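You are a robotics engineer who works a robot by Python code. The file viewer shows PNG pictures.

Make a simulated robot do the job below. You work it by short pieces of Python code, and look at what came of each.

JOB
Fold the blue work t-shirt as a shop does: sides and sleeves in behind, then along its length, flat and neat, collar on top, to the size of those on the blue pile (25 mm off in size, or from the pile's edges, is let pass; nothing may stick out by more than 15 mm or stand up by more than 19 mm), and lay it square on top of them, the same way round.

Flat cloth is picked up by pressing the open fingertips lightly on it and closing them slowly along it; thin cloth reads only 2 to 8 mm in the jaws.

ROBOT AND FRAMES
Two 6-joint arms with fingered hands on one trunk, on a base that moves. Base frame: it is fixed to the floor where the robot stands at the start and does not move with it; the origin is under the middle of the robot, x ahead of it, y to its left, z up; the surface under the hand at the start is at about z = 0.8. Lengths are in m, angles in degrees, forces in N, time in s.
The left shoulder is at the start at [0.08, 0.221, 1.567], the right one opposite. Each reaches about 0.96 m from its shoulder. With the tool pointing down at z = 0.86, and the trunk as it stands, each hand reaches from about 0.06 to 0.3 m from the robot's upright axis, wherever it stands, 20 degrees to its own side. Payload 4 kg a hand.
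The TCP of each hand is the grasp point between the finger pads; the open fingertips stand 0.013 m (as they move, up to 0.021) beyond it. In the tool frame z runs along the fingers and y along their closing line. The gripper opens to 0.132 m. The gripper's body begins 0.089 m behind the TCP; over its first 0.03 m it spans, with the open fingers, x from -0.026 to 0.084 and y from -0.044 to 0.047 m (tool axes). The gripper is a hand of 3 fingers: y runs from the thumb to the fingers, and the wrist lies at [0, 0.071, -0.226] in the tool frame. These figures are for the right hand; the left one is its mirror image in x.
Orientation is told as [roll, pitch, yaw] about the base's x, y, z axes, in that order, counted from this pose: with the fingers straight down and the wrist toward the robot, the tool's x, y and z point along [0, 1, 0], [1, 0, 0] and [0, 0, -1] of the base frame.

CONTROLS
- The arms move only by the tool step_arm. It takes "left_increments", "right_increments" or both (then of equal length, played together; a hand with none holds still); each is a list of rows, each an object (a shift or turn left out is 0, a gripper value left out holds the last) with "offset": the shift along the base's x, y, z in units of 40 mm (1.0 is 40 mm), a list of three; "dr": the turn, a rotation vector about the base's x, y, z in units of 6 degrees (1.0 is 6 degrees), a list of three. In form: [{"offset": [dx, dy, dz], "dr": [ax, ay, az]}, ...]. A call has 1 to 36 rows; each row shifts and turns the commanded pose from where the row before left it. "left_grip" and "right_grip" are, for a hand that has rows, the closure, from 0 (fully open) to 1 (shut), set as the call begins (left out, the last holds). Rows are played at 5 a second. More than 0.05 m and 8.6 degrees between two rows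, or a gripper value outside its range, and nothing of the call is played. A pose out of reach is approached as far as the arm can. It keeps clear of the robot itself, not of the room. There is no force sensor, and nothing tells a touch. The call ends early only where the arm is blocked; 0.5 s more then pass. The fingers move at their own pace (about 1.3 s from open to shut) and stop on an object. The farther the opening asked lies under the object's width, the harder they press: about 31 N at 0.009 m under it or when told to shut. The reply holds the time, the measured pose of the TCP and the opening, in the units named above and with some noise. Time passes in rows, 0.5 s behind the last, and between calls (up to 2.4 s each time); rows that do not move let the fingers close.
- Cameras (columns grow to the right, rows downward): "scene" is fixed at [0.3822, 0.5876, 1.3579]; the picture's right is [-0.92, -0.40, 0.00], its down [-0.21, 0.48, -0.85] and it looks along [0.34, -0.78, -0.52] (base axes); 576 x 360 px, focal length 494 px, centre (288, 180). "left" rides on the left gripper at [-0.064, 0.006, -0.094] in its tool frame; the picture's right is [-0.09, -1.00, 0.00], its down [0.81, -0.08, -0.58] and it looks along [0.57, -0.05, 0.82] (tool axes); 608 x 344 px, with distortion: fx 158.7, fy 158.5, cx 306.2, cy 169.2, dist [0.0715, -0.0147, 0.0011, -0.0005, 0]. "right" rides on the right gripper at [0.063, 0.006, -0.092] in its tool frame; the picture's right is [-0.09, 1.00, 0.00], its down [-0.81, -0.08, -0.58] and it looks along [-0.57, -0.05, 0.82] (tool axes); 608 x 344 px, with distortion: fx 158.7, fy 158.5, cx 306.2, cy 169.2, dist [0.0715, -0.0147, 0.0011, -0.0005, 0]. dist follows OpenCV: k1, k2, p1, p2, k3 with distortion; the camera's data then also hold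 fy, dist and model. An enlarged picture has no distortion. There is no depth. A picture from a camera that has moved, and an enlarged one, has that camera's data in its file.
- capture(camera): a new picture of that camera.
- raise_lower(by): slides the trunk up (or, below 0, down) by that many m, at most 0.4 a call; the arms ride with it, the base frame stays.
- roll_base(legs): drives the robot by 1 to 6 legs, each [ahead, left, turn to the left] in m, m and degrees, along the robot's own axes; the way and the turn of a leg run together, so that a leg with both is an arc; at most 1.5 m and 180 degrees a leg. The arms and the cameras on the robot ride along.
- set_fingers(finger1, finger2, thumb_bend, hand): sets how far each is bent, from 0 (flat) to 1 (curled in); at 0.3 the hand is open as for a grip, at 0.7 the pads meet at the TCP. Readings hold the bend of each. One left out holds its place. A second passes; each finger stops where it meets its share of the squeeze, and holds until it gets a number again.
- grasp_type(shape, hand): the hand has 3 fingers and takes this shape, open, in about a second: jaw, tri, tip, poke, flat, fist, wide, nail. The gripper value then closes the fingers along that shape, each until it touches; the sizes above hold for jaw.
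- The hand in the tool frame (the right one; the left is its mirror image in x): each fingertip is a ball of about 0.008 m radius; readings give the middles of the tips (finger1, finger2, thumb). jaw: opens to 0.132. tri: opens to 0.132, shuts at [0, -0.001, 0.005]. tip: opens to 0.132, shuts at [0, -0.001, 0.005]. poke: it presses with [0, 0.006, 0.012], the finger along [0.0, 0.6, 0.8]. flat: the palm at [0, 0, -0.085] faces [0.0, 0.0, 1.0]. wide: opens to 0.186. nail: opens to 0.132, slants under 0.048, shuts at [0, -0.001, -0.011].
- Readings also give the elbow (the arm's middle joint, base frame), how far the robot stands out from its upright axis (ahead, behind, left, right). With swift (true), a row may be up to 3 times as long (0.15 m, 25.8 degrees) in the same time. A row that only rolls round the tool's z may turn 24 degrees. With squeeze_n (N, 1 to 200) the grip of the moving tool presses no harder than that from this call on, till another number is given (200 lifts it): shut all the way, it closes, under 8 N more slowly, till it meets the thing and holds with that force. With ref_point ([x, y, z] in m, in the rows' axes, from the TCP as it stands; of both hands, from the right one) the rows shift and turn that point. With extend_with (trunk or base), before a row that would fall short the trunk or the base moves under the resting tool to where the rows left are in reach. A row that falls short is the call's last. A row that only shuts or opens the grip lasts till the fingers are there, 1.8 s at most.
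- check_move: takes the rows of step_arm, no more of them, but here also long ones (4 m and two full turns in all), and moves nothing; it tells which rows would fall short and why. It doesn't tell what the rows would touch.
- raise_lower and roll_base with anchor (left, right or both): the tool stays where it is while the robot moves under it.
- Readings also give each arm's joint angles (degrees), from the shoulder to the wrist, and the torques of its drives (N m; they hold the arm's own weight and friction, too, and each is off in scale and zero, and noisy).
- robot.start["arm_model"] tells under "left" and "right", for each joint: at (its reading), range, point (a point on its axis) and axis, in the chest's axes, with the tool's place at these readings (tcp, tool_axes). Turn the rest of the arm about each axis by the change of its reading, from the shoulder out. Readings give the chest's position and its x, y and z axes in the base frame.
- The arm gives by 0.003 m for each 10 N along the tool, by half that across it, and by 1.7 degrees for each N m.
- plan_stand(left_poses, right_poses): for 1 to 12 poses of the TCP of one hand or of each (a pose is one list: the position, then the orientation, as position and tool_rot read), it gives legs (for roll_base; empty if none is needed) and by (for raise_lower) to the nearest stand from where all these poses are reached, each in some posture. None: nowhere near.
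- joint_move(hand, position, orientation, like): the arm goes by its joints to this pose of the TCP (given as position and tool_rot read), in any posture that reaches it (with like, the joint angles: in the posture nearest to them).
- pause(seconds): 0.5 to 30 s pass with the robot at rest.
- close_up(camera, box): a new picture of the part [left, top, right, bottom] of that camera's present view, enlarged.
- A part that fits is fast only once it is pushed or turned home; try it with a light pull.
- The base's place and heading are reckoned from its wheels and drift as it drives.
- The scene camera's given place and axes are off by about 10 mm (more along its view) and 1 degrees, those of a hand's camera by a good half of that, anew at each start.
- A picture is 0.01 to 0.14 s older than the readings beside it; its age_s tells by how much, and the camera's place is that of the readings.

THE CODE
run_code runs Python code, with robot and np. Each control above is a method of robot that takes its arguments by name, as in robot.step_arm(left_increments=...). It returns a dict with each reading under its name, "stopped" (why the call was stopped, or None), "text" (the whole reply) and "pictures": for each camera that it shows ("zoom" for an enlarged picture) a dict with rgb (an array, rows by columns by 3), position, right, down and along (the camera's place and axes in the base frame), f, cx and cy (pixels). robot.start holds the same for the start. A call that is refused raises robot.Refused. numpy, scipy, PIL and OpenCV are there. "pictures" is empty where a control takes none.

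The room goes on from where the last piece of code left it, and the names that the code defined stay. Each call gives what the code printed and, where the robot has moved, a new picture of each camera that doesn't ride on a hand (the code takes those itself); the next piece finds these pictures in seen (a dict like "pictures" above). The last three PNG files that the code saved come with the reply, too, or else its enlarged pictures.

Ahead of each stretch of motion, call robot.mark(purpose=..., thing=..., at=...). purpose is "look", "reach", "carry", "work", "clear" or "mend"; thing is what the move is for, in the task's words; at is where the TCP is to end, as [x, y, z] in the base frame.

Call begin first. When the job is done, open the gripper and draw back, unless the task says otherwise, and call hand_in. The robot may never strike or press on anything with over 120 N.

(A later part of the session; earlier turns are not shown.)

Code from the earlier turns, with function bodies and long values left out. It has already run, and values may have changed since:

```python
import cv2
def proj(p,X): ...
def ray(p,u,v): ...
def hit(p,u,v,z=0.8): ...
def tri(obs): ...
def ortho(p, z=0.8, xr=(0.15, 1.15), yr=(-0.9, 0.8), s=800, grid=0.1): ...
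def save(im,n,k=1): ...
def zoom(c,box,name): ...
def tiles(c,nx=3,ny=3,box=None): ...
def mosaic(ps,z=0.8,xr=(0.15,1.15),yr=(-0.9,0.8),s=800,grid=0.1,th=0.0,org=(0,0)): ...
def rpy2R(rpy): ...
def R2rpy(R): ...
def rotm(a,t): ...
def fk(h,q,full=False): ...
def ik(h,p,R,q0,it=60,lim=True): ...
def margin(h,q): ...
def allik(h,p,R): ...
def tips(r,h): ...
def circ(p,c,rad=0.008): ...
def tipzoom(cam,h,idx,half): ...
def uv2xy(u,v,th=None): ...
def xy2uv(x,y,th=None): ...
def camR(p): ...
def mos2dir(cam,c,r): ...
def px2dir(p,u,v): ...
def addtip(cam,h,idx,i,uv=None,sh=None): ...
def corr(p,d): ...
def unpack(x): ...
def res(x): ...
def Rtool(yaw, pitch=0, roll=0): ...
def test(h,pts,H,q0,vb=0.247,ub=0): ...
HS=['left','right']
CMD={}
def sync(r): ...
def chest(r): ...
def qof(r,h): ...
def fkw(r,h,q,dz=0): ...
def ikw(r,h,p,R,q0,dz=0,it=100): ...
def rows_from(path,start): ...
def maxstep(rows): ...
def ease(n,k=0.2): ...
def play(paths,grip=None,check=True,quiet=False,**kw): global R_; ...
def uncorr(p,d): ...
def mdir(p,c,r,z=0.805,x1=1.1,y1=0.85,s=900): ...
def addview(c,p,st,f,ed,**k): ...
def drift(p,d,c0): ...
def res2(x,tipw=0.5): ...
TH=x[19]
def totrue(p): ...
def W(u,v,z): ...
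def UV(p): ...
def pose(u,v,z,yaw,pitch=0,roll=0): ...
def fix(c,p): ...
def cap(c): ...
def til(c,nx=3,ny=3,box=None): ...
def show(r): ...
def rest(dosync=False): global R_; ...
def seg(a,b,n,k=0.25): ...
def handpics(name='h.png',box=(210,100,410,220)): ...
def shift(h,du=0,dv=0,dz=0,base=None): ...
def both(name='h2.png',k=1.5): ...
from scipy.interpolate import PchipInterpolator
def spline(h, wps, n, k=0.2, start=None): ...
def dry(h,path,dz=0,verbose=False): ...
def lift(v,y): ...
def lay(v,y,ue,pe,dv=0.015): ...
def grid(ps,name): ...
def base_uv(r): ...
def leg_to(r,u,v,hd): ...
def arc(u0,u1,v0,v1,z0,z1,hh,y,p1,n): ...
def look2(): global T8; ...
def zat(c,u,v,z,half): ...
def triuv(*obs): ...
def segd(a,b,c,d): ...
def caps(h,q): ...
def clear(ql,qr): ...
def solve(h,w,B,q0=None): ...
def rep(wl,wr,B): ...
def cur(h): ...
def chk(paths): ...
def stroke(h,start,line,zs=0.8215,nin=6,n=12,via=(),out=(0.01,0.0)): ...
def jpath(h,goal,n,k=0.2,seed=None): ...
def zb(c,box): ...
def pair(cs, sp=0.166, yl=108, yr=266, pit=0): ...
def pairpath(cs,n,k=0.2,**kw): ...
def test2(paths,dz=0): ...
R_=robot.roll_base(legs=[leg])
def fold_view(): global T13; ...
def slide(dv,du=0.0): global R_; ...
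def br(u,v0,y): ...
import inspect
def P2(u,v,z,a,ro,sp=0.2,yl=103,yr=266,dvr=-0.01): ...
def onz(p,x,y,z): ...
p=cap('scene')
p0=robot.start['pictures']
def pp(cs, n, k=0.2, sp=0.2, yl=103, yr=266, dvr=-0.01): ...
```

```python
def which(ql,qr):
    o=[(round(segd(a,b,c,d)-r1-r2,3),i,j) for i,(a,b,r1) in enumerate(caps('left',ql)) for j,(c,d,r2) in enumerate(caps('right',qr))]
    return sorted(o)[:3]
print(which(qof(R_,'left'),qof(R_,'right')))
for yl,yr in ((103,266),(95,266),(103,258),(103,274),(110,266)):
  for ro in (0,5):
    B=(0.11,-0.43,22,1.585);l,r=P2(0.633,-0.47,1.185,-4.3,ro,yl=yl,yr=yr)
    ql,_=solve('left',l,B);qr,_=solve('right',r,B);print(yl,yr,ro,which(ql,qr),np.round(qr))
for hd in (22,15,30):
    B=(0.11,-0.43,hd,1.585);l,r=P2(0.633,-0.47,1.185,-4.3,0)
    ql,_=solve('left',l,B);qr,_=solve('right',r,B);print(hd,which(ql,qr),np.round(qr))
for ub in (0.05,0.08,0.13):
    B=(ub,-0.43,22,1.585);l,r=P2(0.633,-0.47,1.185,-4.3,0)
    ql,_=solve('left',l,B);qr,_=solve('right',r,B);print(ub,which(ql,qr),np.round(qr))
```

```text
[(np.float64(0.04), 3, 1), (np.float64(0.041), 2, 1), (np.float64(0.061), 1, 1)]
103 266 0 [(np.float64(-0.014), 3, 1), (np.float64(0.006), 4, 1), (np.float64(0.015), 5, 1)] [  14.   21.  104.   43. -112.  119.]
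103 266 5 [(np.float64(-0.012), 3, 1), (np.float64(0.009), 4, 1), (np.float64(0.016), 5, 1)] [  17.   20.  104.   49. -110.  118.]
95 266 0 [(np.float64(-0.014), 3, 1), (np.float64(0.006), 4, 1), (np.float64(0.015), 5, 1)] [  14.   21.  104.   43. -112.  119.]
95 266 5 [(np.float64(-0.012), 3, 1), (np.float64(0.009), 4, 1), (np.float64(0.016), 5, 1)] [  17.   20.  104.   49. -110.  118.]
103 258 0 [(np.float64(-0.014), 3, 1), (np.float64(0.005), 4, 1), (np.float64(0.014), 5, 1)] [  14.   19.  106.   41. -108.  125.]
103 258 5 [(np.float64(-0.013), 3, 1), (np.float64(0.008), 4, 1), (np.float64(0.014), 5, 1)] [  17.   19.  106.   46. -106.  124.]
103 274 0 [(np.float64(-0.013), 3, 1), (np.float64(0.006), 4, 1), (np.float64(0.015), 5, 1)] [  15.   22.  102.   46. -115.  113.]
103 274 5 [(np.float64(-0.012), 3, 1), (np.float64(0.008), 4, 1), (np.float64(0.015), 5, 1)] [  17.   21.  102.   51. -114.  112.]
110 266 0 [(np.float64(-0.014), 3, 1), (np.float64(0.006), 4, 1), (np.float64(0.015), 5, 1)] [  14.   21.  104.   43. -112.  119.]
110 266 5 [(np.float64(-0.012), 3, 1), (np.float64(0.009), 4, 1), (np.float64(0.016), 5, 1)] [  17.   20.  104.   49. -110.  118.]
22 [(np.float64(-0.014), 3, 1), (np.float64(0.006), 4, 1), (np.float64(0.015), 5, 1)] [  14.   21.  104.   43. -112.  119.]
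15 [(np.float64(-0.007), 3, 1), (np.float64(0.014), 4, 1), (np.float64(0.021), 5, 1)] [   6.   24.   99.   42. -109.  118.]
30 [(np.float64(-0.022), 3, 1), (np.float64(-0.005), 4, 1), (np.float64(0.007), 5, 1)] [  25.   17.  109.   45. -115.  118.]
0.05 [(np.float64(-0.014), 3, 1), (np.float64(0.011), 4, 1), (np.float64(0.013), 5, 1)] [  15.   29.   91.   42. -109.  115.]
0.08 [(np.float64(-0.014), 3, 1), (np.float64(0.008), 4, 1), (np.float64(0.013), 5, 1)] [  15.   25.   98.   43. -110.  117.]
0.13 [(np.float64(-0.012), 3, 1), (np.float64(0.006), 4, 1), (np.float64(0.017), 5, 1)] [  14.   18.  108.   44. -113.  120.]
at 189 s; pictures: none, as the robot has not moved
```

```python
robot.mark(purpose='carry',thing='blue work t-shirt',at=[float(x) for x in W(0.535,0.232,1.19)])
c0={h:CMD[h] for h in HS}
R_=robot.raise_lower(by=0.099);print(R_['stopped'])
for h in HS: CMD[h]=(c0[h][0]+[0,0,0.099],c0[h][1])
show(R_)
pa=pp([(0.56,0.18,0.999,3,6),(0.575,0.215,1.09,1,3),(0.61,0.225,1.165,-2.5,1),(0.635,0.225,1.188,-4.3,0)],14,k=0.25)
test2(pa)
play(pa)
ps=both('h2.png',2)
```

```text
None
t 191.0 stopped None base [0.1215, 0.1915, 4.9] chest [0.1276, 0.1889, 1.5853]
left uvz [0.4596, 0.1855, 0.9978] cmd [0.46, 0.185, 0.999] rot [-0.9, -5.8, 83.1] w 0.0182 bend [0.69, 0.7, 0.65] q [-52.5, 10.7, 0.0, 86.6, 25.9, -74.5, 128.1] tq [0.12, 18.99, 0.11, 7.11, 0.57, 0.18, -0.21]
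right uvz [0.6596, 0.1655, 0.9985] cmd [0.66, 0.165, 0.999] rot [-0.8, 5.9, -114.1] w 0.009 bend [0.73, 0.73, 0.62] q [19.3, 6.9, 0.0, 89.3, 45.2, -87.7, 101.8] tq [-1.39, 5.86, -1.94, 4.83, 0.77, 0.33, 0.07]
left min [-52.  10.  87.  26. -95. 128.] max [-43.  24. 103.  31. -75. 139.] end [-43.  24. 100.  31. -95. 139.] step 3.2 (np.float64(0.0209), np.float64(1.11))
right min [  11.    8.   89.   41. -106.  102.] max [ 19.  28.  98.  45. -88. 119.] end [  11.   28.   92.   41. -106.  118.] step 2.8 (np.float64(0.0215), np.float64(1.11))
clear 0.001
t 194.9 stopped None base [0.1215, 0.1915, 4.9] chest [0.1292, 0.1889, 1.5853]
left uvz [0.5352, 0.2179, 1.1875] cmd [0.5353, 0.2175, 1.188] rot [0.3, -0.2, 90.2] w 0.0179 bend [0.69, 0.7, 0.65] q [-43.2, 23.2, 0.0, 100.6, 30.4, -95.7, 139.2] tq [-0.52, 23.6, -0.08, 5.84, 0.44, 0.44, -0.25]
right uvz [0.7349, 0.2227, 1.1878] cmd [0.7347, 0.2225, 1.188] rot [-0.1, 0.1, -106.9] w 0.0091 bend [0.73, 0.73, 0.62] q [11.0, 27.4, 0.0, 93.9, 41.4, -107.0, 118.7] tq [-1.03, 10.14, -1.94, 4.05, 0.59, 0.54, -0.01]
at 196 s; pictures: scene, h2.png
```

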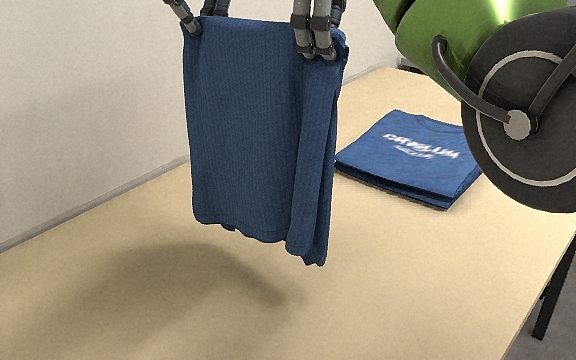

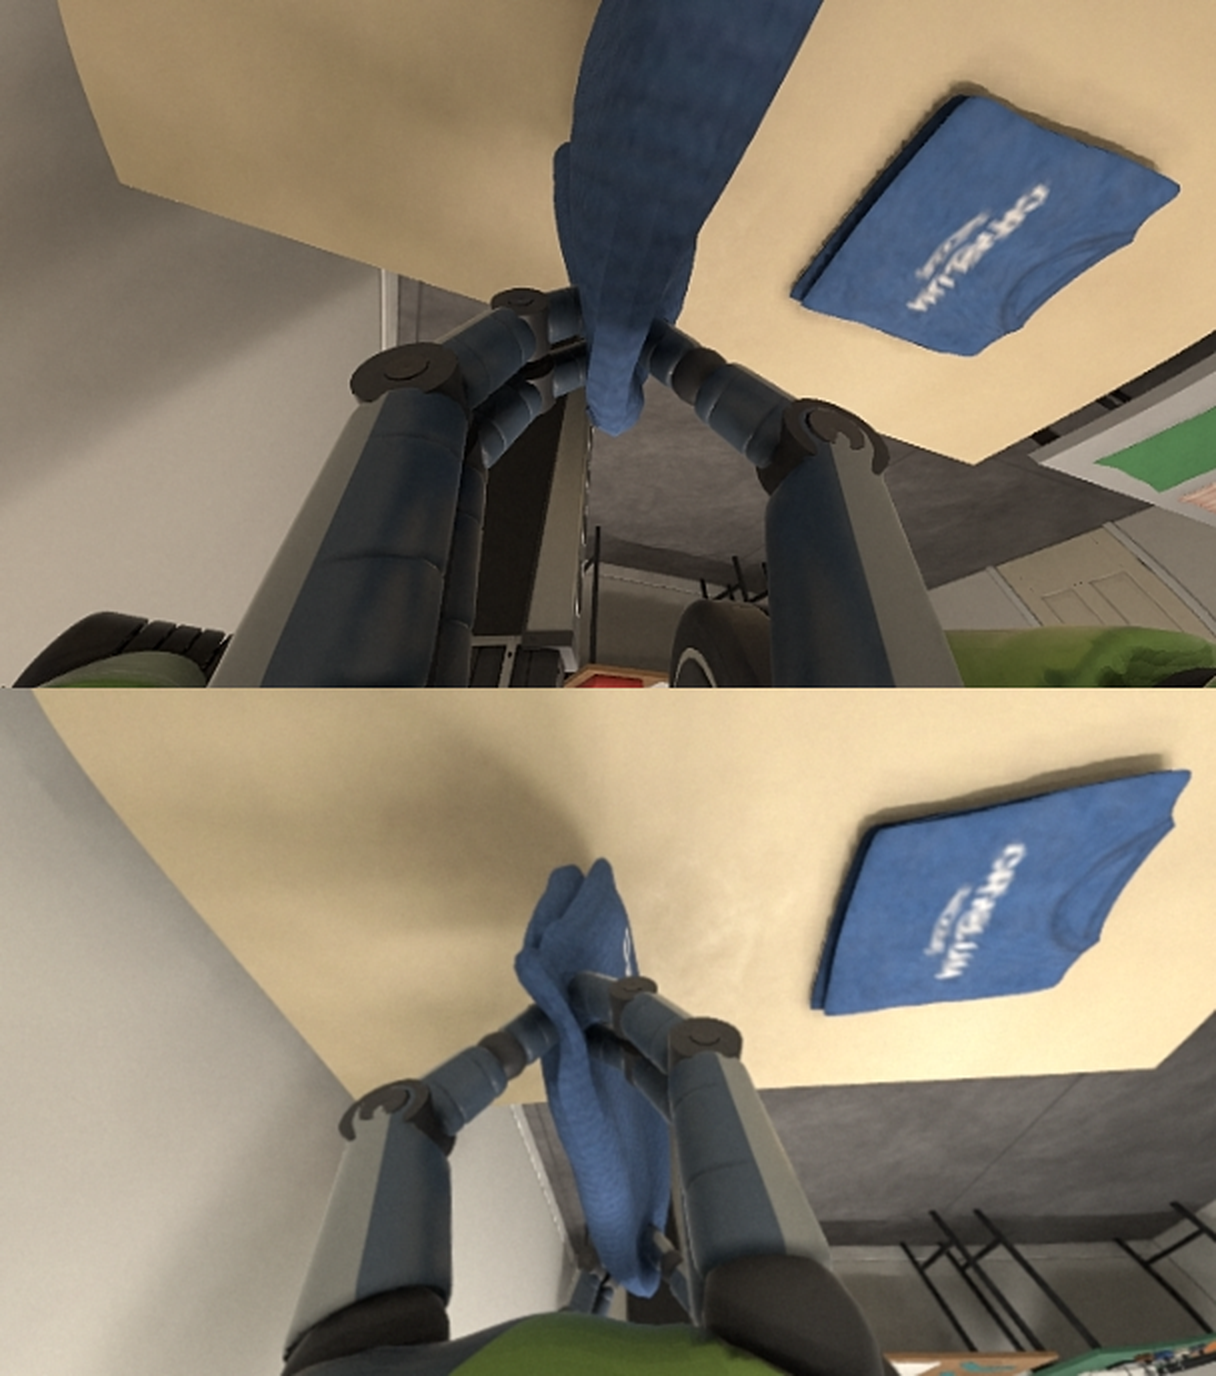

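```python
def vplane(ps,v0,a=0,ur=(0.45,0.85),zr=(0.8,1.25),s=1800,u0=0.635):
    us=np.arange(ur[1],ur[0],-1/s);zs=np.arange(zr[1],zr[0],-1/s)
    Zz,U=np.meshgrid(zs,us,indexing='ij');V=v0-(U-u0)*np.tan(np.radians(a))
    X=U*np.cos(TH)+V*np.sin(TH);Y=-U*np.sin(TH)+V*np.cos(TH);Wp=np.stack([X,Y,Zz],-1)
    im=np.zeros(X.shape+(3,),np.uint8);best=np.full(X.shape,-1.0)
    for p in ps:
        uv=proj(p,Wp).astype(np.float32);h,w=p['rgb'].shape[:2]
        m=np.minimum(np.minimum(uv[...,0],w-1-uv[...,0]),np.minimum(uv[...,1],h-1-uv[...,1]))
        t=cv2.remap(p['rgb'],uv[...,0]-0.5,uv[...,1]-0.5,cv2.INTER_LINEAR);k=(m>0.5)&(m>best);im[k]=t[k];best[k]=m[k]
    ov=im.copy()
    for z in np.arange(0.8,zr[1],0.05):
        r=int(round((zr[1]-z)*s));cv2.line(ov,(0,r),(im.shape[1],r),(255,255,255),1)
        for q in (im,ov): cv2.putText(q,f'{z:.2f}',(2,r-2),0,0.4,(255,0,0),1)
    for u in np.arange(0.3,ur[1],0.05):
        c=int(round((ur[1]-u)*s));cv2.line(ov,(c,0),(c,im.shape[0]),(255,255,255),1)
        for q in (im,ov): cv2.putText(q,f'{u:.2f}',(c+2,12),0,0.4,(255,0,0),1)
    return cv2.addWeighted(ov,0.25,im,0.75,0)
ts=til('scene',2,3,[150,0,390,290])
im=vplane(ts,0.225,-4.3);save(np.clip(im*1.5,0,255).astype(np.uint8),'vp.png',1.3)
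a=zb('scene',[180,190,340,290]);b=zb('scene',[260,10,380,85]);c=zb('right',[235,70,355,140]);d=zb('scene',[270,130,370,280])
for q in (a,b,c,d): q['rgb']=np.clip(q['rgb']*1.4,0,255).astype(np.uint8)
print([q['rgb'].shape for q in (a,b,c,d)])
grid([a,b,c],'g.png');save(d['rgb'],'d.png',1.5)
```

```text
[(360, 576, 3), (360, 576, 3), (346, 608, 3), (360, 576, 3)]
at 201 s; pictures: vp.png, g.png, d.png
```

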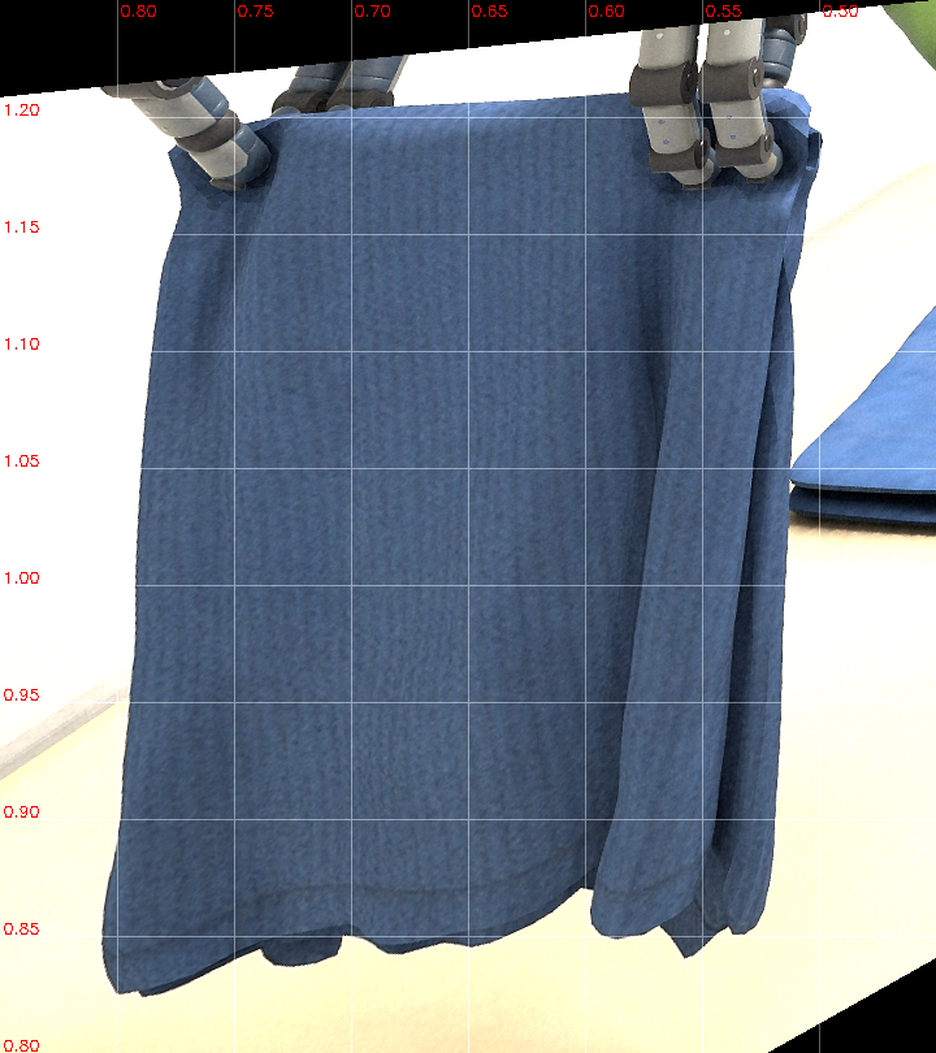

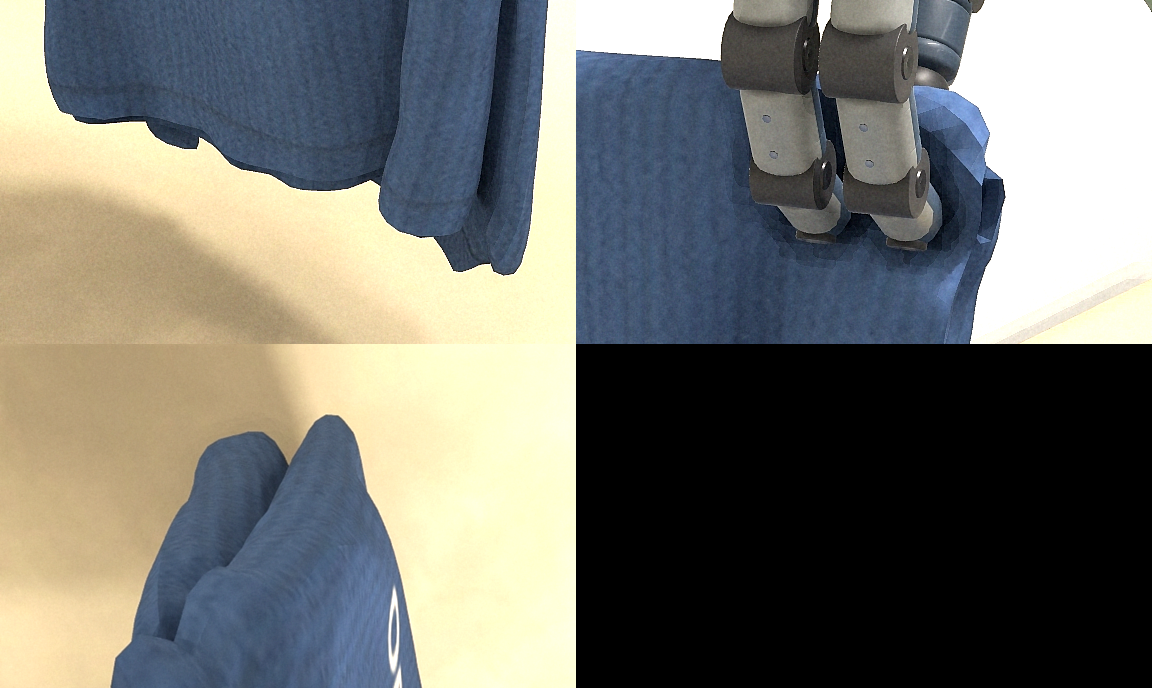

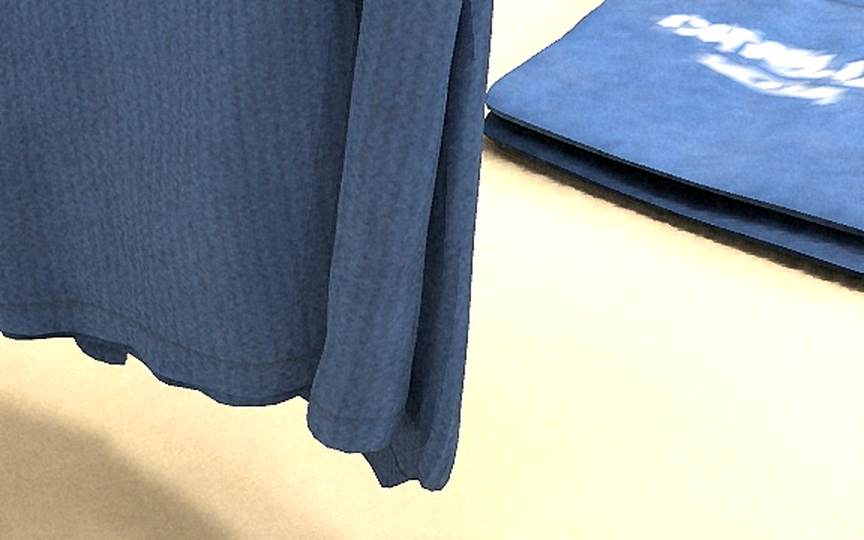

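```python
a=zb('scene',[180,190,340,290]);c=zb('right',[235,70,355,140]);l=zb('left',[250,40,370,110]);l2=zb('left',[250,100,370,170])
print(triuv((a,62,110),(c,245,433-344)))
print(triuv((a,75,120),(c,330,415-344)))
for q in (l,l2): q['rgb']=np.clip(q['rgb']*1.8,0,255).astype(np.uint8)
grid([l,l2],'g.png')
def onv(p,x,y,v0):
    d=ray(p,x,y);o=p['position'];v=lambda X:xy2uv(X[0],X[1])[1]
    t=(v0-v(o))/(v(o+d)-v(o));X=o+t*d;return np.round(np.r_[xy2uv(X[0],X[1]),X[2]],3)
for nm,(x,y) in {'neckfar':(190,148),'necknear':(460,271),'shouldernear':(508,273),'hemnear':(425,237),'hemmid':(320,190)}.items():
    print(nm,[onv(a,x,y,v) for v in (0.19,0.21,0.23,0.25)])
```

```text
(array([0.75 , 0.269, 0.868]), array([0.003, 0.003]))
(array([0.758, 0.24 , 0.845]), array([0.017, 0.017]))
neckfar [array([0.758, 0.19 , 0.794]), array([0.735, 0.21 , 0.817]), array([0.711, 0.23 , 0.84 ]), array([0.688, 0.25 , 0.863])]
necknear [array([0.577, 0.19 , 0.81 ]), array([0.562, 0.21 , 0.832]), array([0.546, 0.23 , 0.855]), array([0.53 , 0.25 , 0.877])]
shouldernear [array([0.55 , 0.19 , 0.824]), array([0.535, 0.21 , 0.846]), array([0.52 , 0.23 , 0.868]), array([0.506, 0.25 , 0.889])]
hemnear [array([0.598, 0.19 , 0.819]), array([0.582, 0.21 , 0.841]), array([0.565, 0.23 , 0.863]), array([0.548, 0.25 , 0.885])]
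hemmid [array([0.665, 0.19 , 0.814]), array([0.645, 0.21 , 0.836]), array([0.626, 0.23 , 0.858]), array([0.607, 0.25 , 0.88 ])]
at 201 s; pictures: g.png
```

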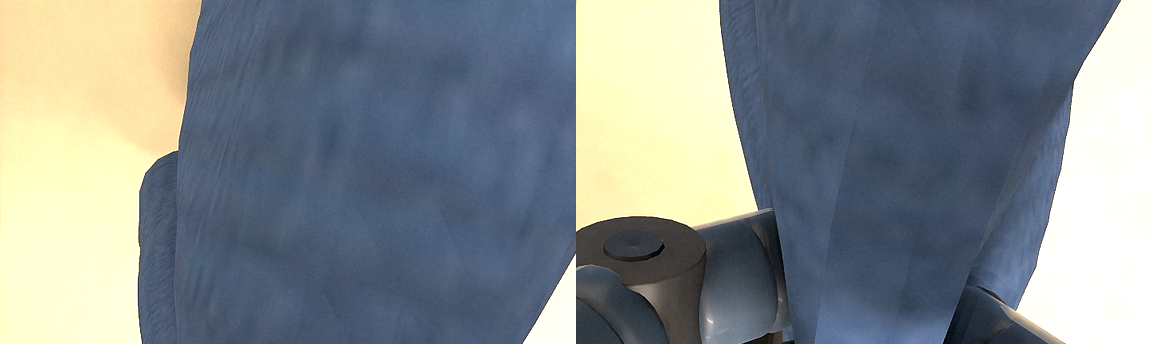

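```python
print(triuv((a,388,228),(l,160,156)))
B=(0.062,-0.475,22,1.585)
for vh in (-0.50,-0.525,-0.55):
  for rl,rr in ((0,0),(-12,0),(-20,0),(-20,-8)):
    l_,r_=P2(0.638,vh,1.20,-4.3,0);l_=l_[:5]+(rl,);r_=r_[:5]+(rr,)
    ql,el=solve('left',l_,B);qr,er=solve('right',r_,B);print(vh,rl,rr,[(float(x),i,j) for x,i,j in which(ql,qr)],np.round(ql),np.round(qr),round(el,3),round(er,3))
```

```text
(array([0.548, 0.277, 0.906]), array([0.003, 0.003]))
-0.5 0 0 [(-0.01, 3, 1), (0.012, 4, 1), (0.018, 5, 1)] [-45.  27.  98.  30. -95. 141.] [  14.   29.   93.   42. -109.  117.] 0.0 0.0
-0.5 -12 0 [(0.015, 3, 1), (0.031, 4, 1), (0.045, 5, 1)] [-40.  23. 100.  41. -89. 139.] [  14.   29.   93.   42. -109.  117.] 0.0 0.0
-0.5 -20 0 [(0.032, 3, 1), (0.043, 4, 1), (0.062, 5, 1)] [-37.  21. 100.  50. -85. 137.] [  14.   29.   93.   42. -109.  117.] 0.0 0.0
-0.5 -20 -8 [(0.012, 3, 1), (0.026, 4, 1), (0.042, 5, 1)] [-37.  21. 100.  50. -85. 137.] [  10.   31.   92.   34. -112.  118.] 0.0 0.0
-0.525 0 0 [(-0.019, 3, 1), (0.003, 4, 1), (0.008, 5, 1)] [-48.  28.  95.  28. -93. 142.] [  16.   29.   94.   43. -111.  116.] 0.0 0.0
-0.525 -12 0 [(0.006, 3, 1), (0.021, 4, 1), (0.035, 5, 1)] [-43.  24.  98.  40. -87. 141.] [  16.   29.   94.   43. -111.  116.] 0.0 0.0
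-0.525 -20 0 [(0.022, 3, 1), (0.034, 4, 1), (0.053, 4, 0)] [-40.  22.  98.  48. -83. 139.] [  16.   29.   94.   43. -111.  116.] 0.0 0.0
-0.525 -20 -8 [(0.003, 3, 1), (0.017, 4, 1), (0.033, 5, 1)] [-40.  22.  98.  48. -83. 139.] [  13.   30.   93.   35. -113.  116.] 0.0 0.0
-0.55 0 0 [(-0.029, 3, 1), (-0.006, 4, 1), (-0.001, 5, 1)] [-50.  30.  93.  27. -91. 144.] [  19.   29.   94.   44. -113.  114.] 0.0 0.0
-0.55 -12 0 [(-0.004, 3, 1), (0.012, 4, 1), (0.026, 5, 1)] [-46.  25.  96.  39. -85. 142.] [  19.   29.   94.   44. -113.  114.] 0.0 0.0
-0.55 -20 0 [(0.013, 3, 1), (0.024, 4, 1), (0.043, 4, 0)] [-43.  23.  97.  47. -81. 140.] [  19.   29.   94.   44. -113.  114.] 0.0 0.0
-0.55 -20 -8 [(-0.006, 3, 1), (0.007, 4, 1), (0.024, 5, 1)] [-43.  23.  97.  47. -81. 140.] [  16.   29.   94.   35. -115.  114.] 0.0 0.0
at 201 s; pictures: none, as the robot has not moved
```

```python
def pp(cs,n,k=0.2,sp=0.2,yl=103,yr=266,dvr=-0.01):
    # rows (u,v,z,axis angle,left roll,right roll) of the pinch line's middle
    A=np.array([list(c)+[c[-1]]*(6-len(c)) for c in cs],float)
    d=np.r_[0,np.cumsum(np.linalg.norm(np.diff(A[:,:3],axis=0),axis=1)+0.001*np.abs(np.diff(A[:,3:],axis=0)).max(1))];d/=d[-1]
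    f=PchipInterpolator(d,A,axis=0);out={'left':[],'right':[]}
    for s in (ease(n,k) if k else (np.arange(n)+1)/n):
        w=f(s);l,r=P2(*w[:5],sp=sp,yl=yl,yr=yr,dvr=dvr);out['left'].append(pose(*l));out['right'].append(pose(*r[:5],w[5]))
    return out
pa=pp([(0.635,0.225,1.188,-4.3,0,0),(0.640,0.152,1.203,-4.3,-15,2)],6,k=0.35)
test2(pa);chk(pa)
robot.mark(purpose='carry',thing='blue work t-shirt',at=[float(x) for x in W(0.54,-0.555,1.203)])
play(pa)
slide(-0.70)
show(R_)
ps=both('h2.png',2)
```

```text
left min [-44.  24.  97.  31. -95. 139.] max [-43.  24. 100.  42. -84. 141.] end [-44.  24.  97.  42. -84. 141.] step 3.0 (np.float64(0.0191), np.float64(3.84))
right min [  11.   28.   93.   41. -112.  115.] max [  20.   28.   95.   46. -107.  118.] end [  20.   28.   95.   46. -112.  115.] step 2.3 (np.float64(0.0191), np.float64(0.51))
clear 0.002
every row is in reach

t 202.3 stopped None base [0.1215, 0.1915, 4.9] chest [0.1292, 0.1884, 1.5853]
left uvz [0.5401, 0.1448, 1.2022] cmd [0.5403, 0.1445, 1.203] rot [4.7, 14.3, 91.0] w 0.016 bend [0.7, 0.7, 0.65] q [-44.8, 23.7, 0.0, 97.8, 41.3, -83.8, 141.8] tq [0.51, 22.65, -0.12, 6.75, 0.87, 0.5, -0.18]
right uvz [0.7403, 0.1498, 1.2024] cmd [0.7397, 0.1495, 1.203] rot [0.1, 2.0, -106.9] w 0.0091 bend [0.73, 0.73, 0.62] q [19.9, 27.6, 0.0, 95.9, 46.4, -112.7, 115.1] tq [-0.92, 10.09, -1.97, 3.85, 0.62, 0.45, -0.01]
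None [ 0.06  -0.456 21.946]
t 206.8 stopped None base [-0.0801, -0.4594, 4.9] chest [-0.0732, -0.4576, 1.5853]
left uvz [0.5356, -0.5351, 1.2022] cmd [0.5356, -0.5351, 1.2022] rot [4.6, 14.4, 90.5] w 0.0159 bend [0.7, 0.7, 0.65] q [-44.7, 23.7, 0.0, 97.8, 41.4, -83.8, 141.6] tq [-0.71, 24.17, -0.15, 6.19, 0.71, 0.55, -0.13]
right uvz [0.7352, -0.5312, 1.2026] cmd [0.7352, -0.5312, 1.2026] rot [0.1, 1.9, -107.3] w 0.0091 bend [0.73, 0.73, 0.62] q [19.8, 27.6, 0.0, 96.0, 46.3, -112.7, 115.1] tq [-0.72, 9.53, -1.95, 3.81, 0.75, 0.4, 0.0]
at 208 s; pictures: scene, h2.png
```

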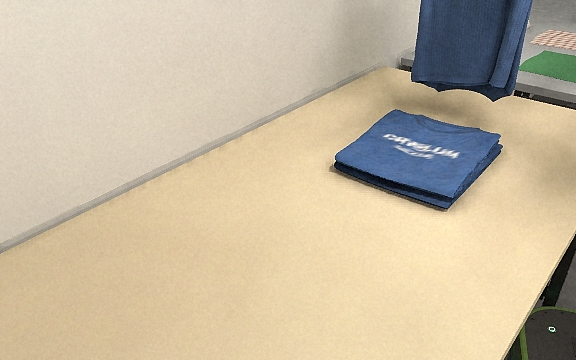

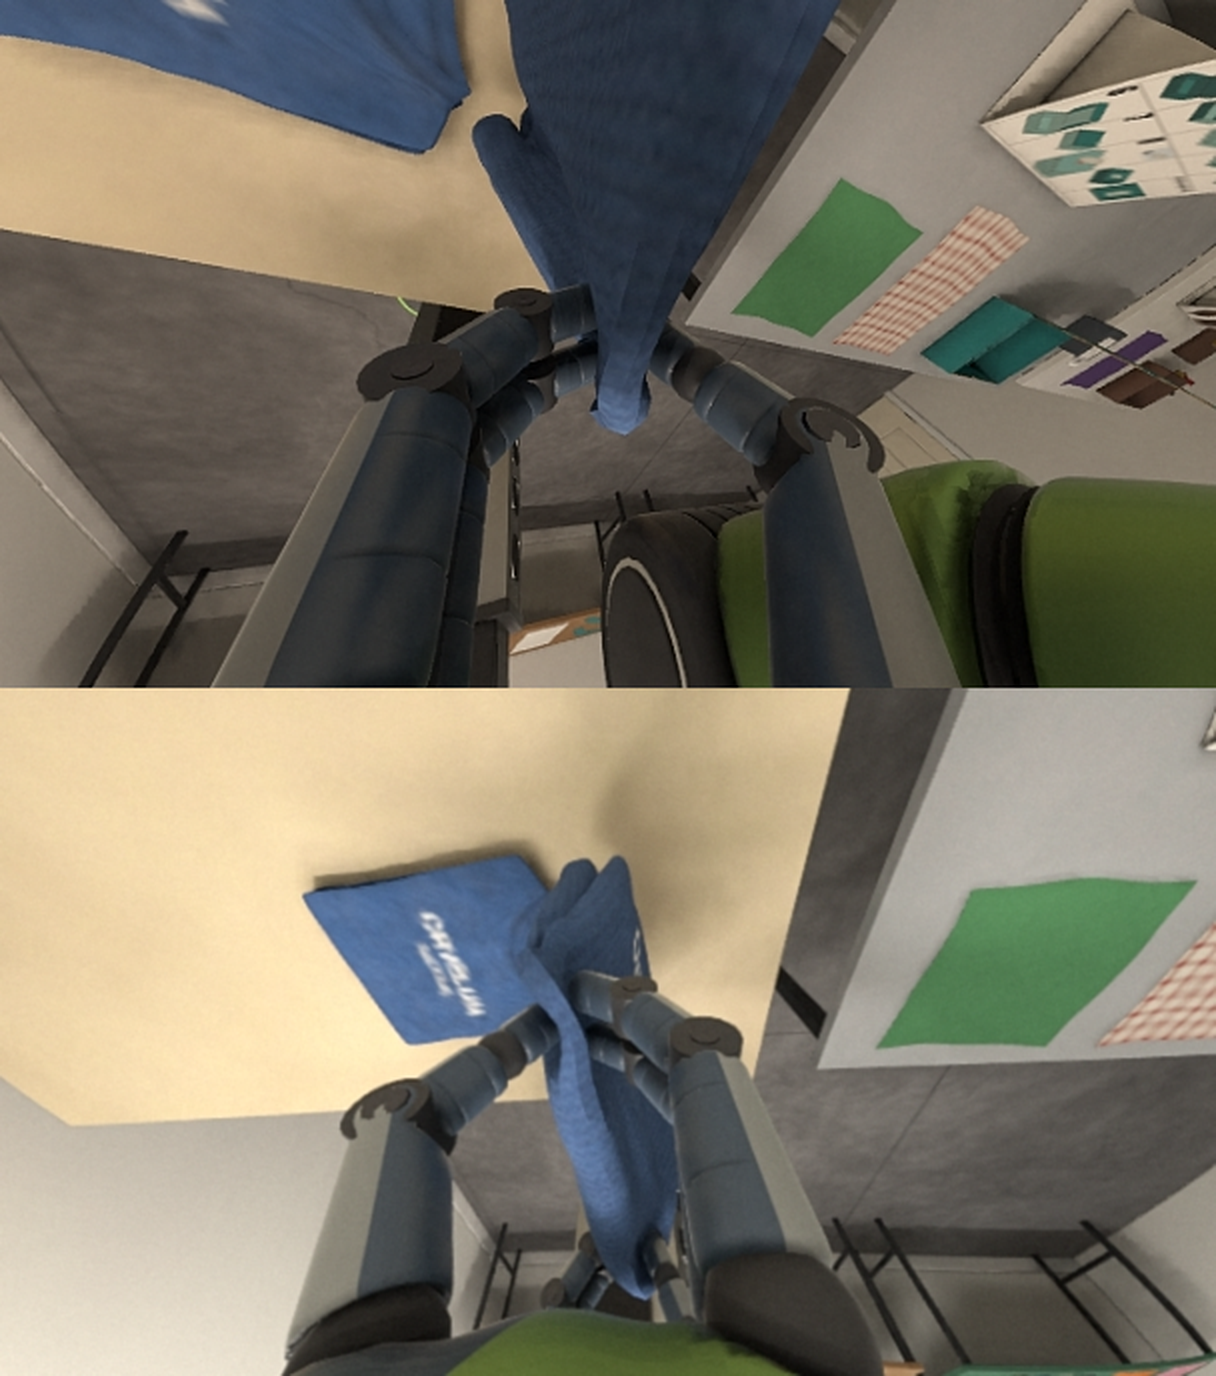

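```python
rest(True)
tr=til('right',2,2,[130,60,330,200]);tl=til('left',3,2,[0,0,300,110]);tsn=til('scene',2,2,[320,60,530,220])
kw=dict(z=0.835,xr=(0.42,0.82),yr=(-0.6,-0.02),s=1200,grid=0.05,th=TH)
save(np.vstack([mosaic(t,**kw) for t in (tr,tl,tsn)]),'m.png')
a=zb('scene',[400,30,540,118]);a['rgb']=np.clip(a['rgb']*1.3,0,255).astype(np.uint8);save(a['rgb'],'a.png',2)
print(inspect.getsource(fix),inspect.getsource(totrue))
```

```text
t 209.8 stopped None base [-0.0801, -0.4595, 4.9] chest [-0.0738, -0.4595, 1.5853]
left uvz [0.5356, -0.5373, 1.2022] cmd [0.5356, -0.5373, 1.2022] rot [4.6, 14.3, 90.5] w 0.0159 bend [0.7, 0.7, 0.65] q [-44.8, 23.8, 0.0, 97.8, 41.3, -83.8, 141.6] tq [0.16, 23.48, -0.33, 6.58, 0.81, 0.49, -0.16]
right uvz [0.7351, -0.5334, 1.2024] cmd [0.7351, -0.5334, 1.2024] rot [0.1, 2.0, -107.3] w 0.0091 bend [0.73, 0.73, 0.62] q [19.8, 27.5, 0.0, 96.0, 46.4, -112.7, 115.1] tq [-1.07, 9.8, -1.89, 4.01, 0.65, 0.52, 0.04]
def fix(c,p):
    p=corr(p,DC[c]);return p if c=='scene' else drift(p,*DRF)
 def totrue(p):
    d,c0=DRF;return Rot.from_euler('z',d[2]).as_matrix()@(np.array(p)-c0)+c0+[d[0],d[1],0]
at 210 s; pictures: scene, m.png, a.png
```

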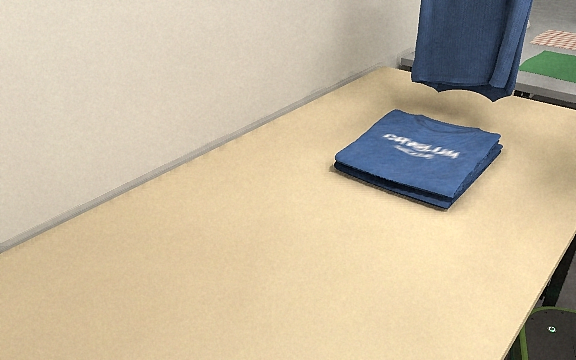

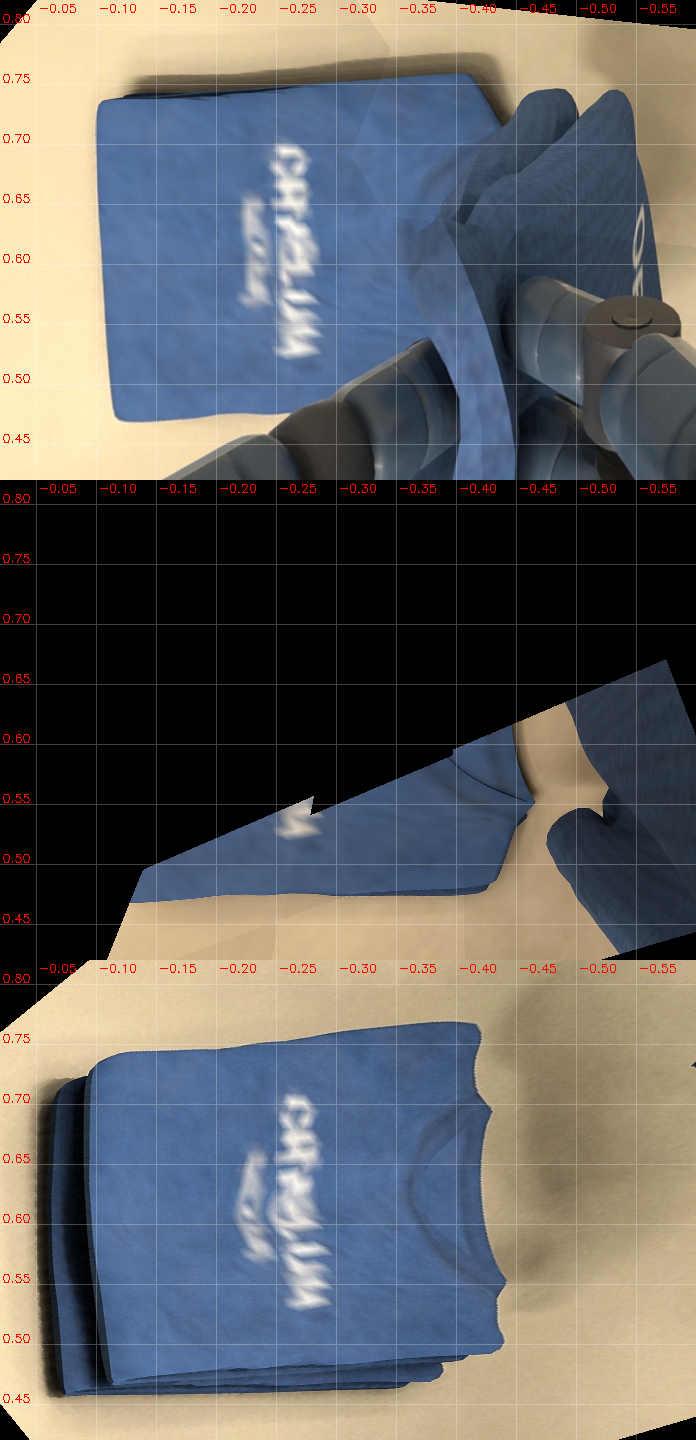

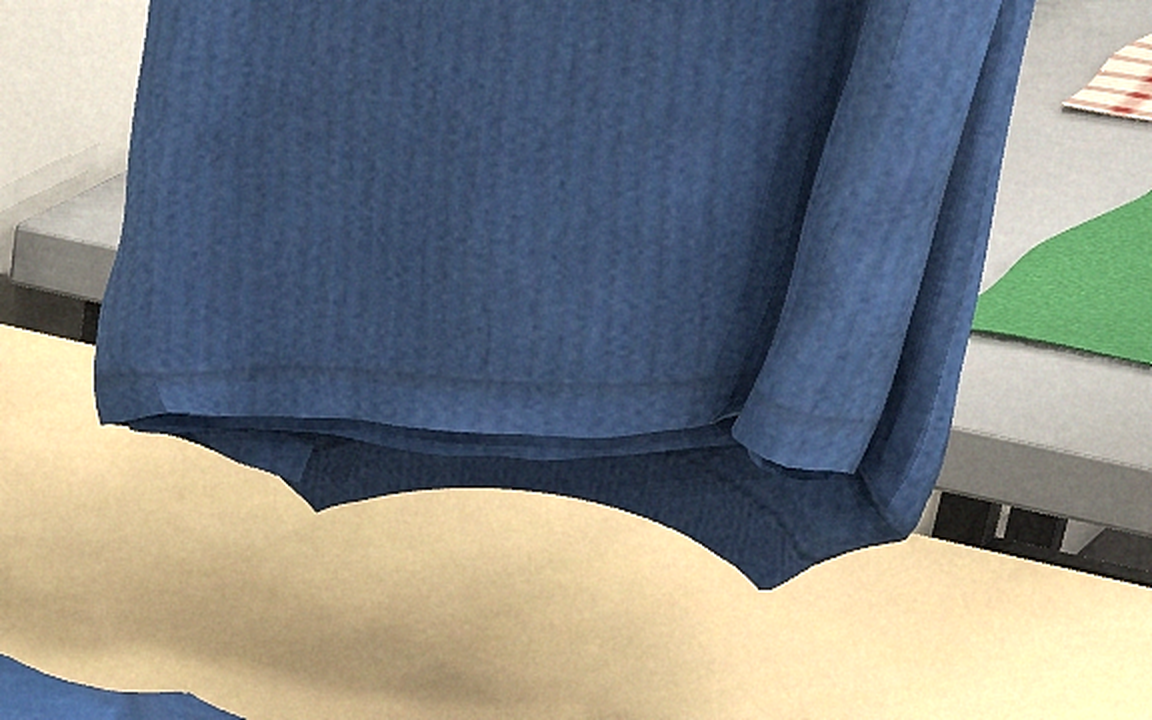

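```python
for nm,(x,y) in {'neckfar':(158,256),'necknear':(382,295),'shouldernear':(455,269),'hemnear':(427,236),'hemmid':(280,219),'hemfar':(51,212)}.items():
    print(nm,[onv(a,x,y,v).tolist() for v in (-0.55,-0.53,-0.51,-0.49,-0.47)])
pa=pp([(0.635,-0.53,1.2023,-4.0,-15,2),(0.634,-0.528,1.16,-3.8,-13,1),(0.632,-0.50,1.125,-3.6,-10,0),(0.627,-0.43,1.095,-3.5,-10,-4),(0.619,-0.31,1.01,-3.5,-14,-14)],22,k=0.15)
test2(pa);chk(pa)
```

```text
neckfar [[0.713, -0.55, 0.854], [0.704, -0.53, 0.862], [0.696, -0.51, 0.87], [0.687, -0.49, 0.878], [0.679, -0.47, 0.887]]
necknear [[0.564, -0.55, 0.864], [0.558, -0.53, 0.872], [0.552, -0.51, 0.88], [0.546, -0.49, 0.888], [0.54, -0.47, 0.896]]
shouldernear [[0.525, -0.55, 0.89], [0.519, -0.53, 0.898], [0.514, -0.51, 0.906], [0.508, -0.49, 0.913], [0.503, -0.47, 0.921]]
hemnear [[0.545, -0.55, 0.907], [0.539, -0.53, 0.914], [0.533, -0.51, 0.921], [0.528, -0.49, 0.929], [0.522, -0.47, 0.936]]
hemmid [[0.636, -0.55, 0.897], [0.629, -0.53, 0.904], [0.621, -0.51, 0.912], [0.614, -0.49, 0.919], [0.607, -0.47, 0.927]]
hemfar [[0.794, -0.55, 0.866], [0.784, -0.53, 0.874], [0.774, -0.51, 0.882], [0.764, -0.49, 0.89], [0.754, -0.47, 0.898]]
left min [-45.  10.  84.  39. -85. 104.] max [-19.  24.  97.  53. -80. 141.] end [-19.  10.  84.  53. -85. 104.] step 2.7 (np.float64(0.0179), np.float64(1.39))
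right min [  -9.   24.   52.   23. -112.  109.] max [ 20.  35.  94.  46. -74. 118.] end [ -9.  35.  52.  23. -74. 118.] step 4.4 (np.float64(0.0177), np.float64(1.21))
clear 0.007
every row is in reach
at 210 s; pictures: scene
```

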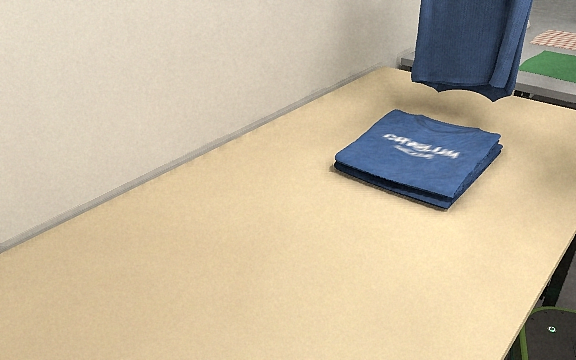

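```python
pa=pp([(0.635,-0.53,1.2023,-4.0,-15,2),(0.634,-0.529,1.155,-3.8,-13,1),(0.632,-0.505,1.117,-3.6,-10,0),(0.630,-0.47,1.094,-3.5,-9,-2),(0.626,-0.41,1.07,-3.5,-10,-5),(0.618,-0.295,0.993,-3.5,-14,-12)],26,k=0.15)
test2(pa)
robot.mark(purpose='carry',thing='blue work t-shirt',at=[float(x) for x in W(0.518,-0.30,0.993)])
play(pa)
ps=both('h2.png',2)
a=zb('scene',[320,40,560,190]);save(a['rgb'],'a.png',2)
```

```text
left min [-45.  10.  81.  39. -85. 101.] max [-17.  24.  97.  53. -79. 141.] end [-17.  10.  81.  53. -85. 101.] step 2.4 (np.float64(0.016), np.float64(1.16))
right min [ -10.   23.   47.   25. -112.  108.] max [ 20.  36.  94.  46. -69. 116.] end [-10.  36.  47.  25. -69. 116.] step 4.2 (np.float64(0.0159), np.float64(0.8))
clear 0.008
t 216.6 stopped None base [-0.0801, -0.4595, 4.9] chest [-0.0736, -0.4573, 1.5853]
left uvz [0.5178, -0.3006, 0.9935] cmd [0.5182, -0.3011, 0.993] rot [4.0, 13.6, 89.8] w 0.0153 bend [0.69, 0.7, 0.65] q [-16.9, 9.5, 0.0, 82.7, 53.2, -84.7, 101.3] tq [-0.5, 18.01, -0.04, 5.98, 0.97, 0.15, -0.15]
right uvz [0.7171, -0.2982, 0.9933] cmd [0.7178, -0.2989, 0.993] rot [0.1, -11.9, -107.3] w 0.009 bend [0.73, 0.72, 0.62] q [-9.9, 35.0, 0.0, 49.8, 25.1, -70.6, 116.4] tq [-0.83, 11.43, -1.95, 4.77, 0.42, 0.29, 0.03]
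at 217 s; pictures: scene, h2.png, a.png
```

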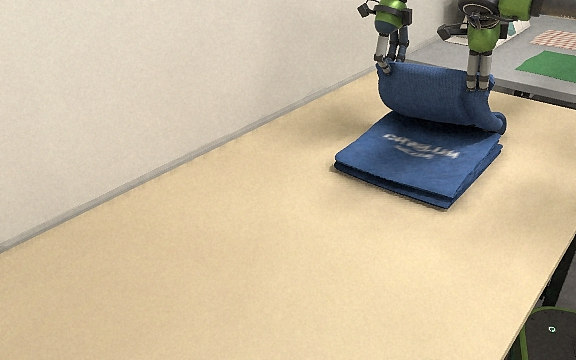

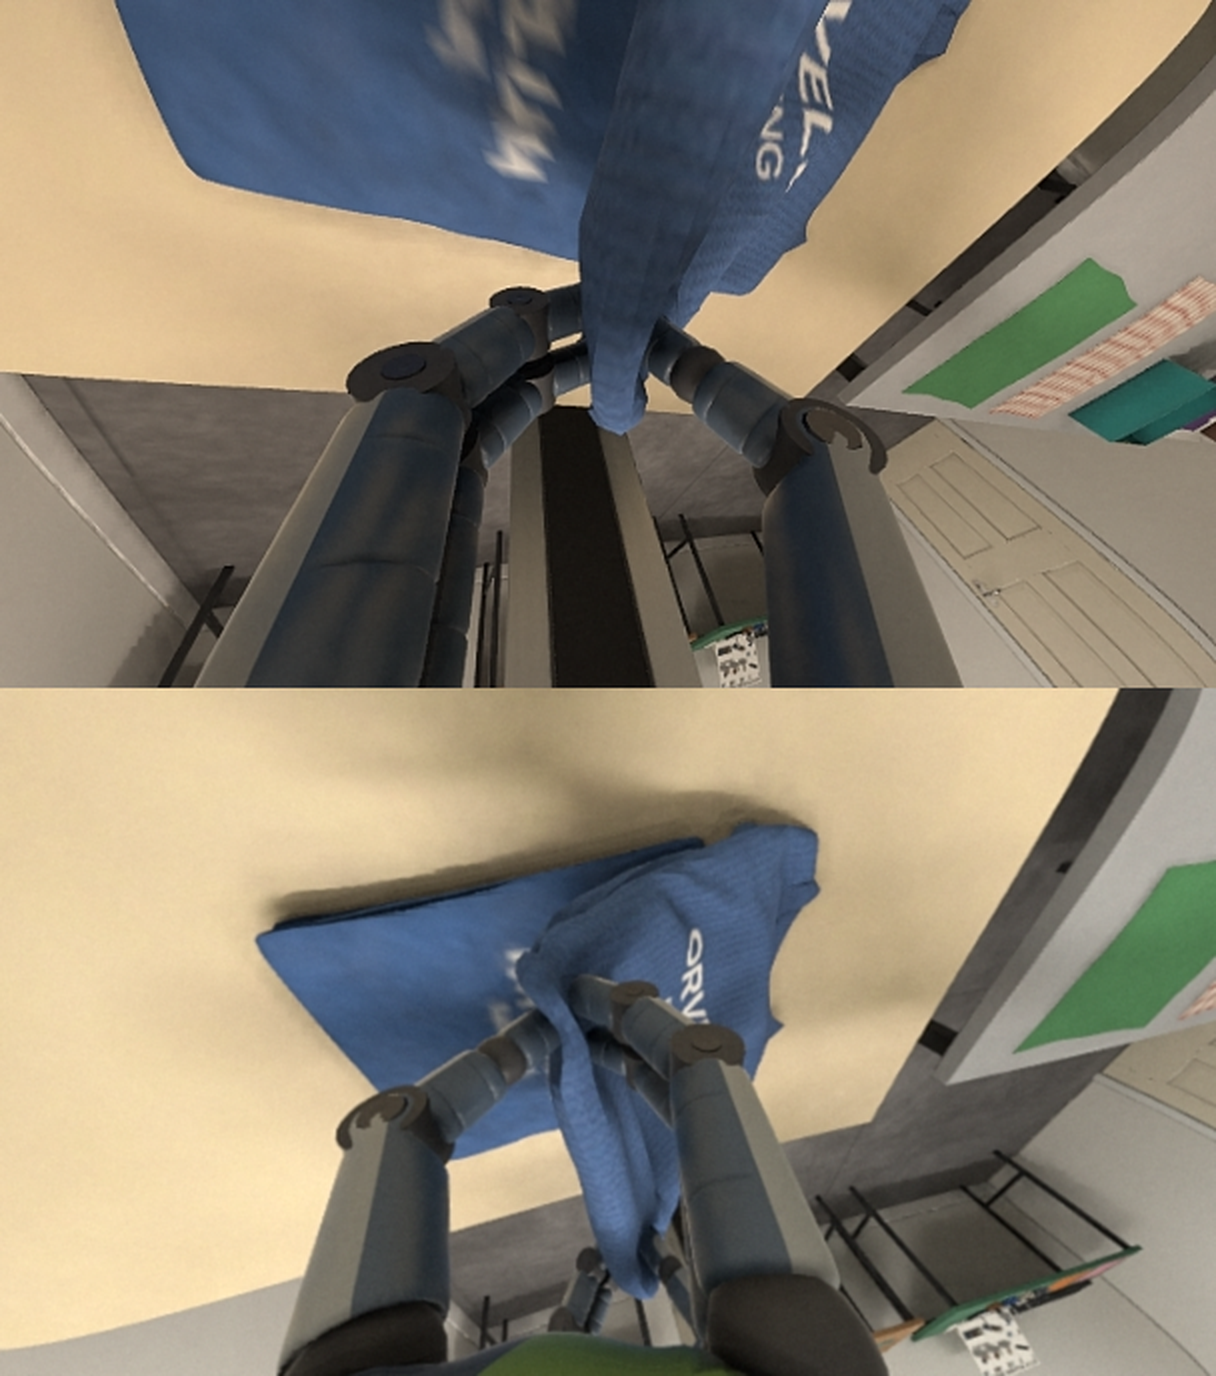

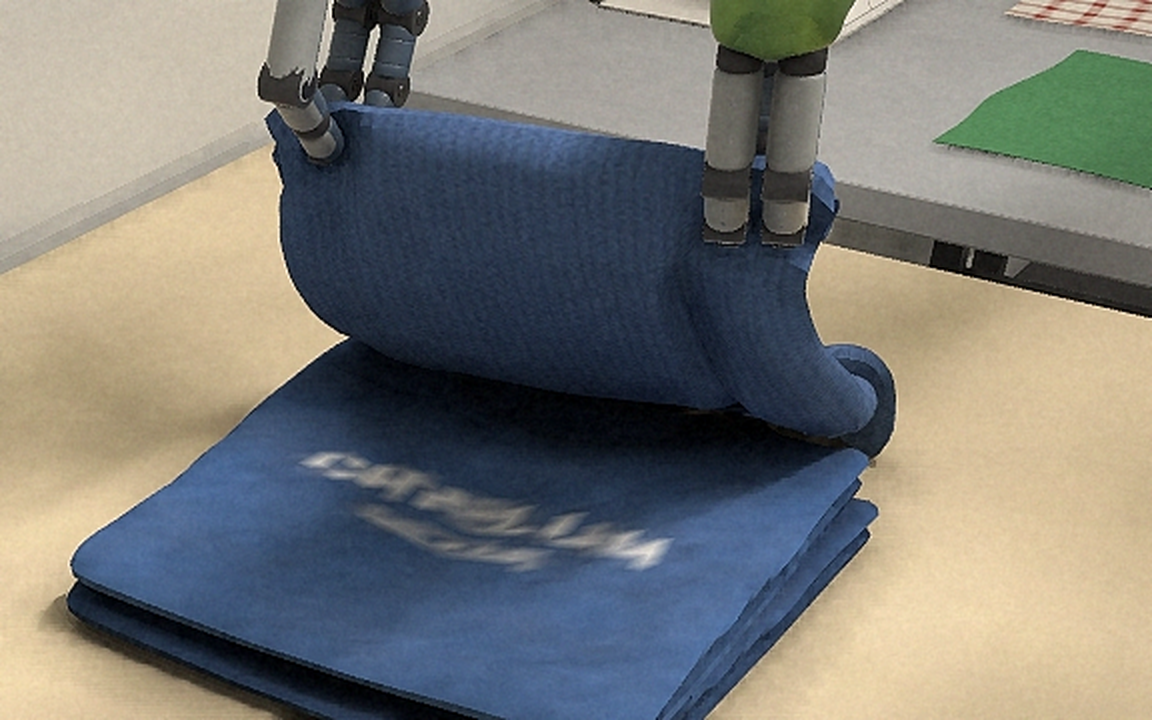

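```python
tr=til('right',2,2,[240,50,430,200]);tl=til('left',2,2,[320,0,510,170])
kw=dict(z=0.83,xr=(0.42,0.82),yr=(-0.62,-0.2),s=1500,grid=0.05,th=TH)
save(np.hstack([mosaic(t,**kw) for t in (tr,tl)]),'m.png')
A=[zb('right',[290,55,430,135]),zb('left',[330,70,470,160]),zb('left',[370,0,510,80]),zb('scene',[440,90,520,140])]
for q in A: q['rgb']=np.clip(q['rgb']*1.4,0,255).astype(np.uint8)
grid(A,'g.png')
```

```text
at 217 s; pictures: m.png, g.png
```

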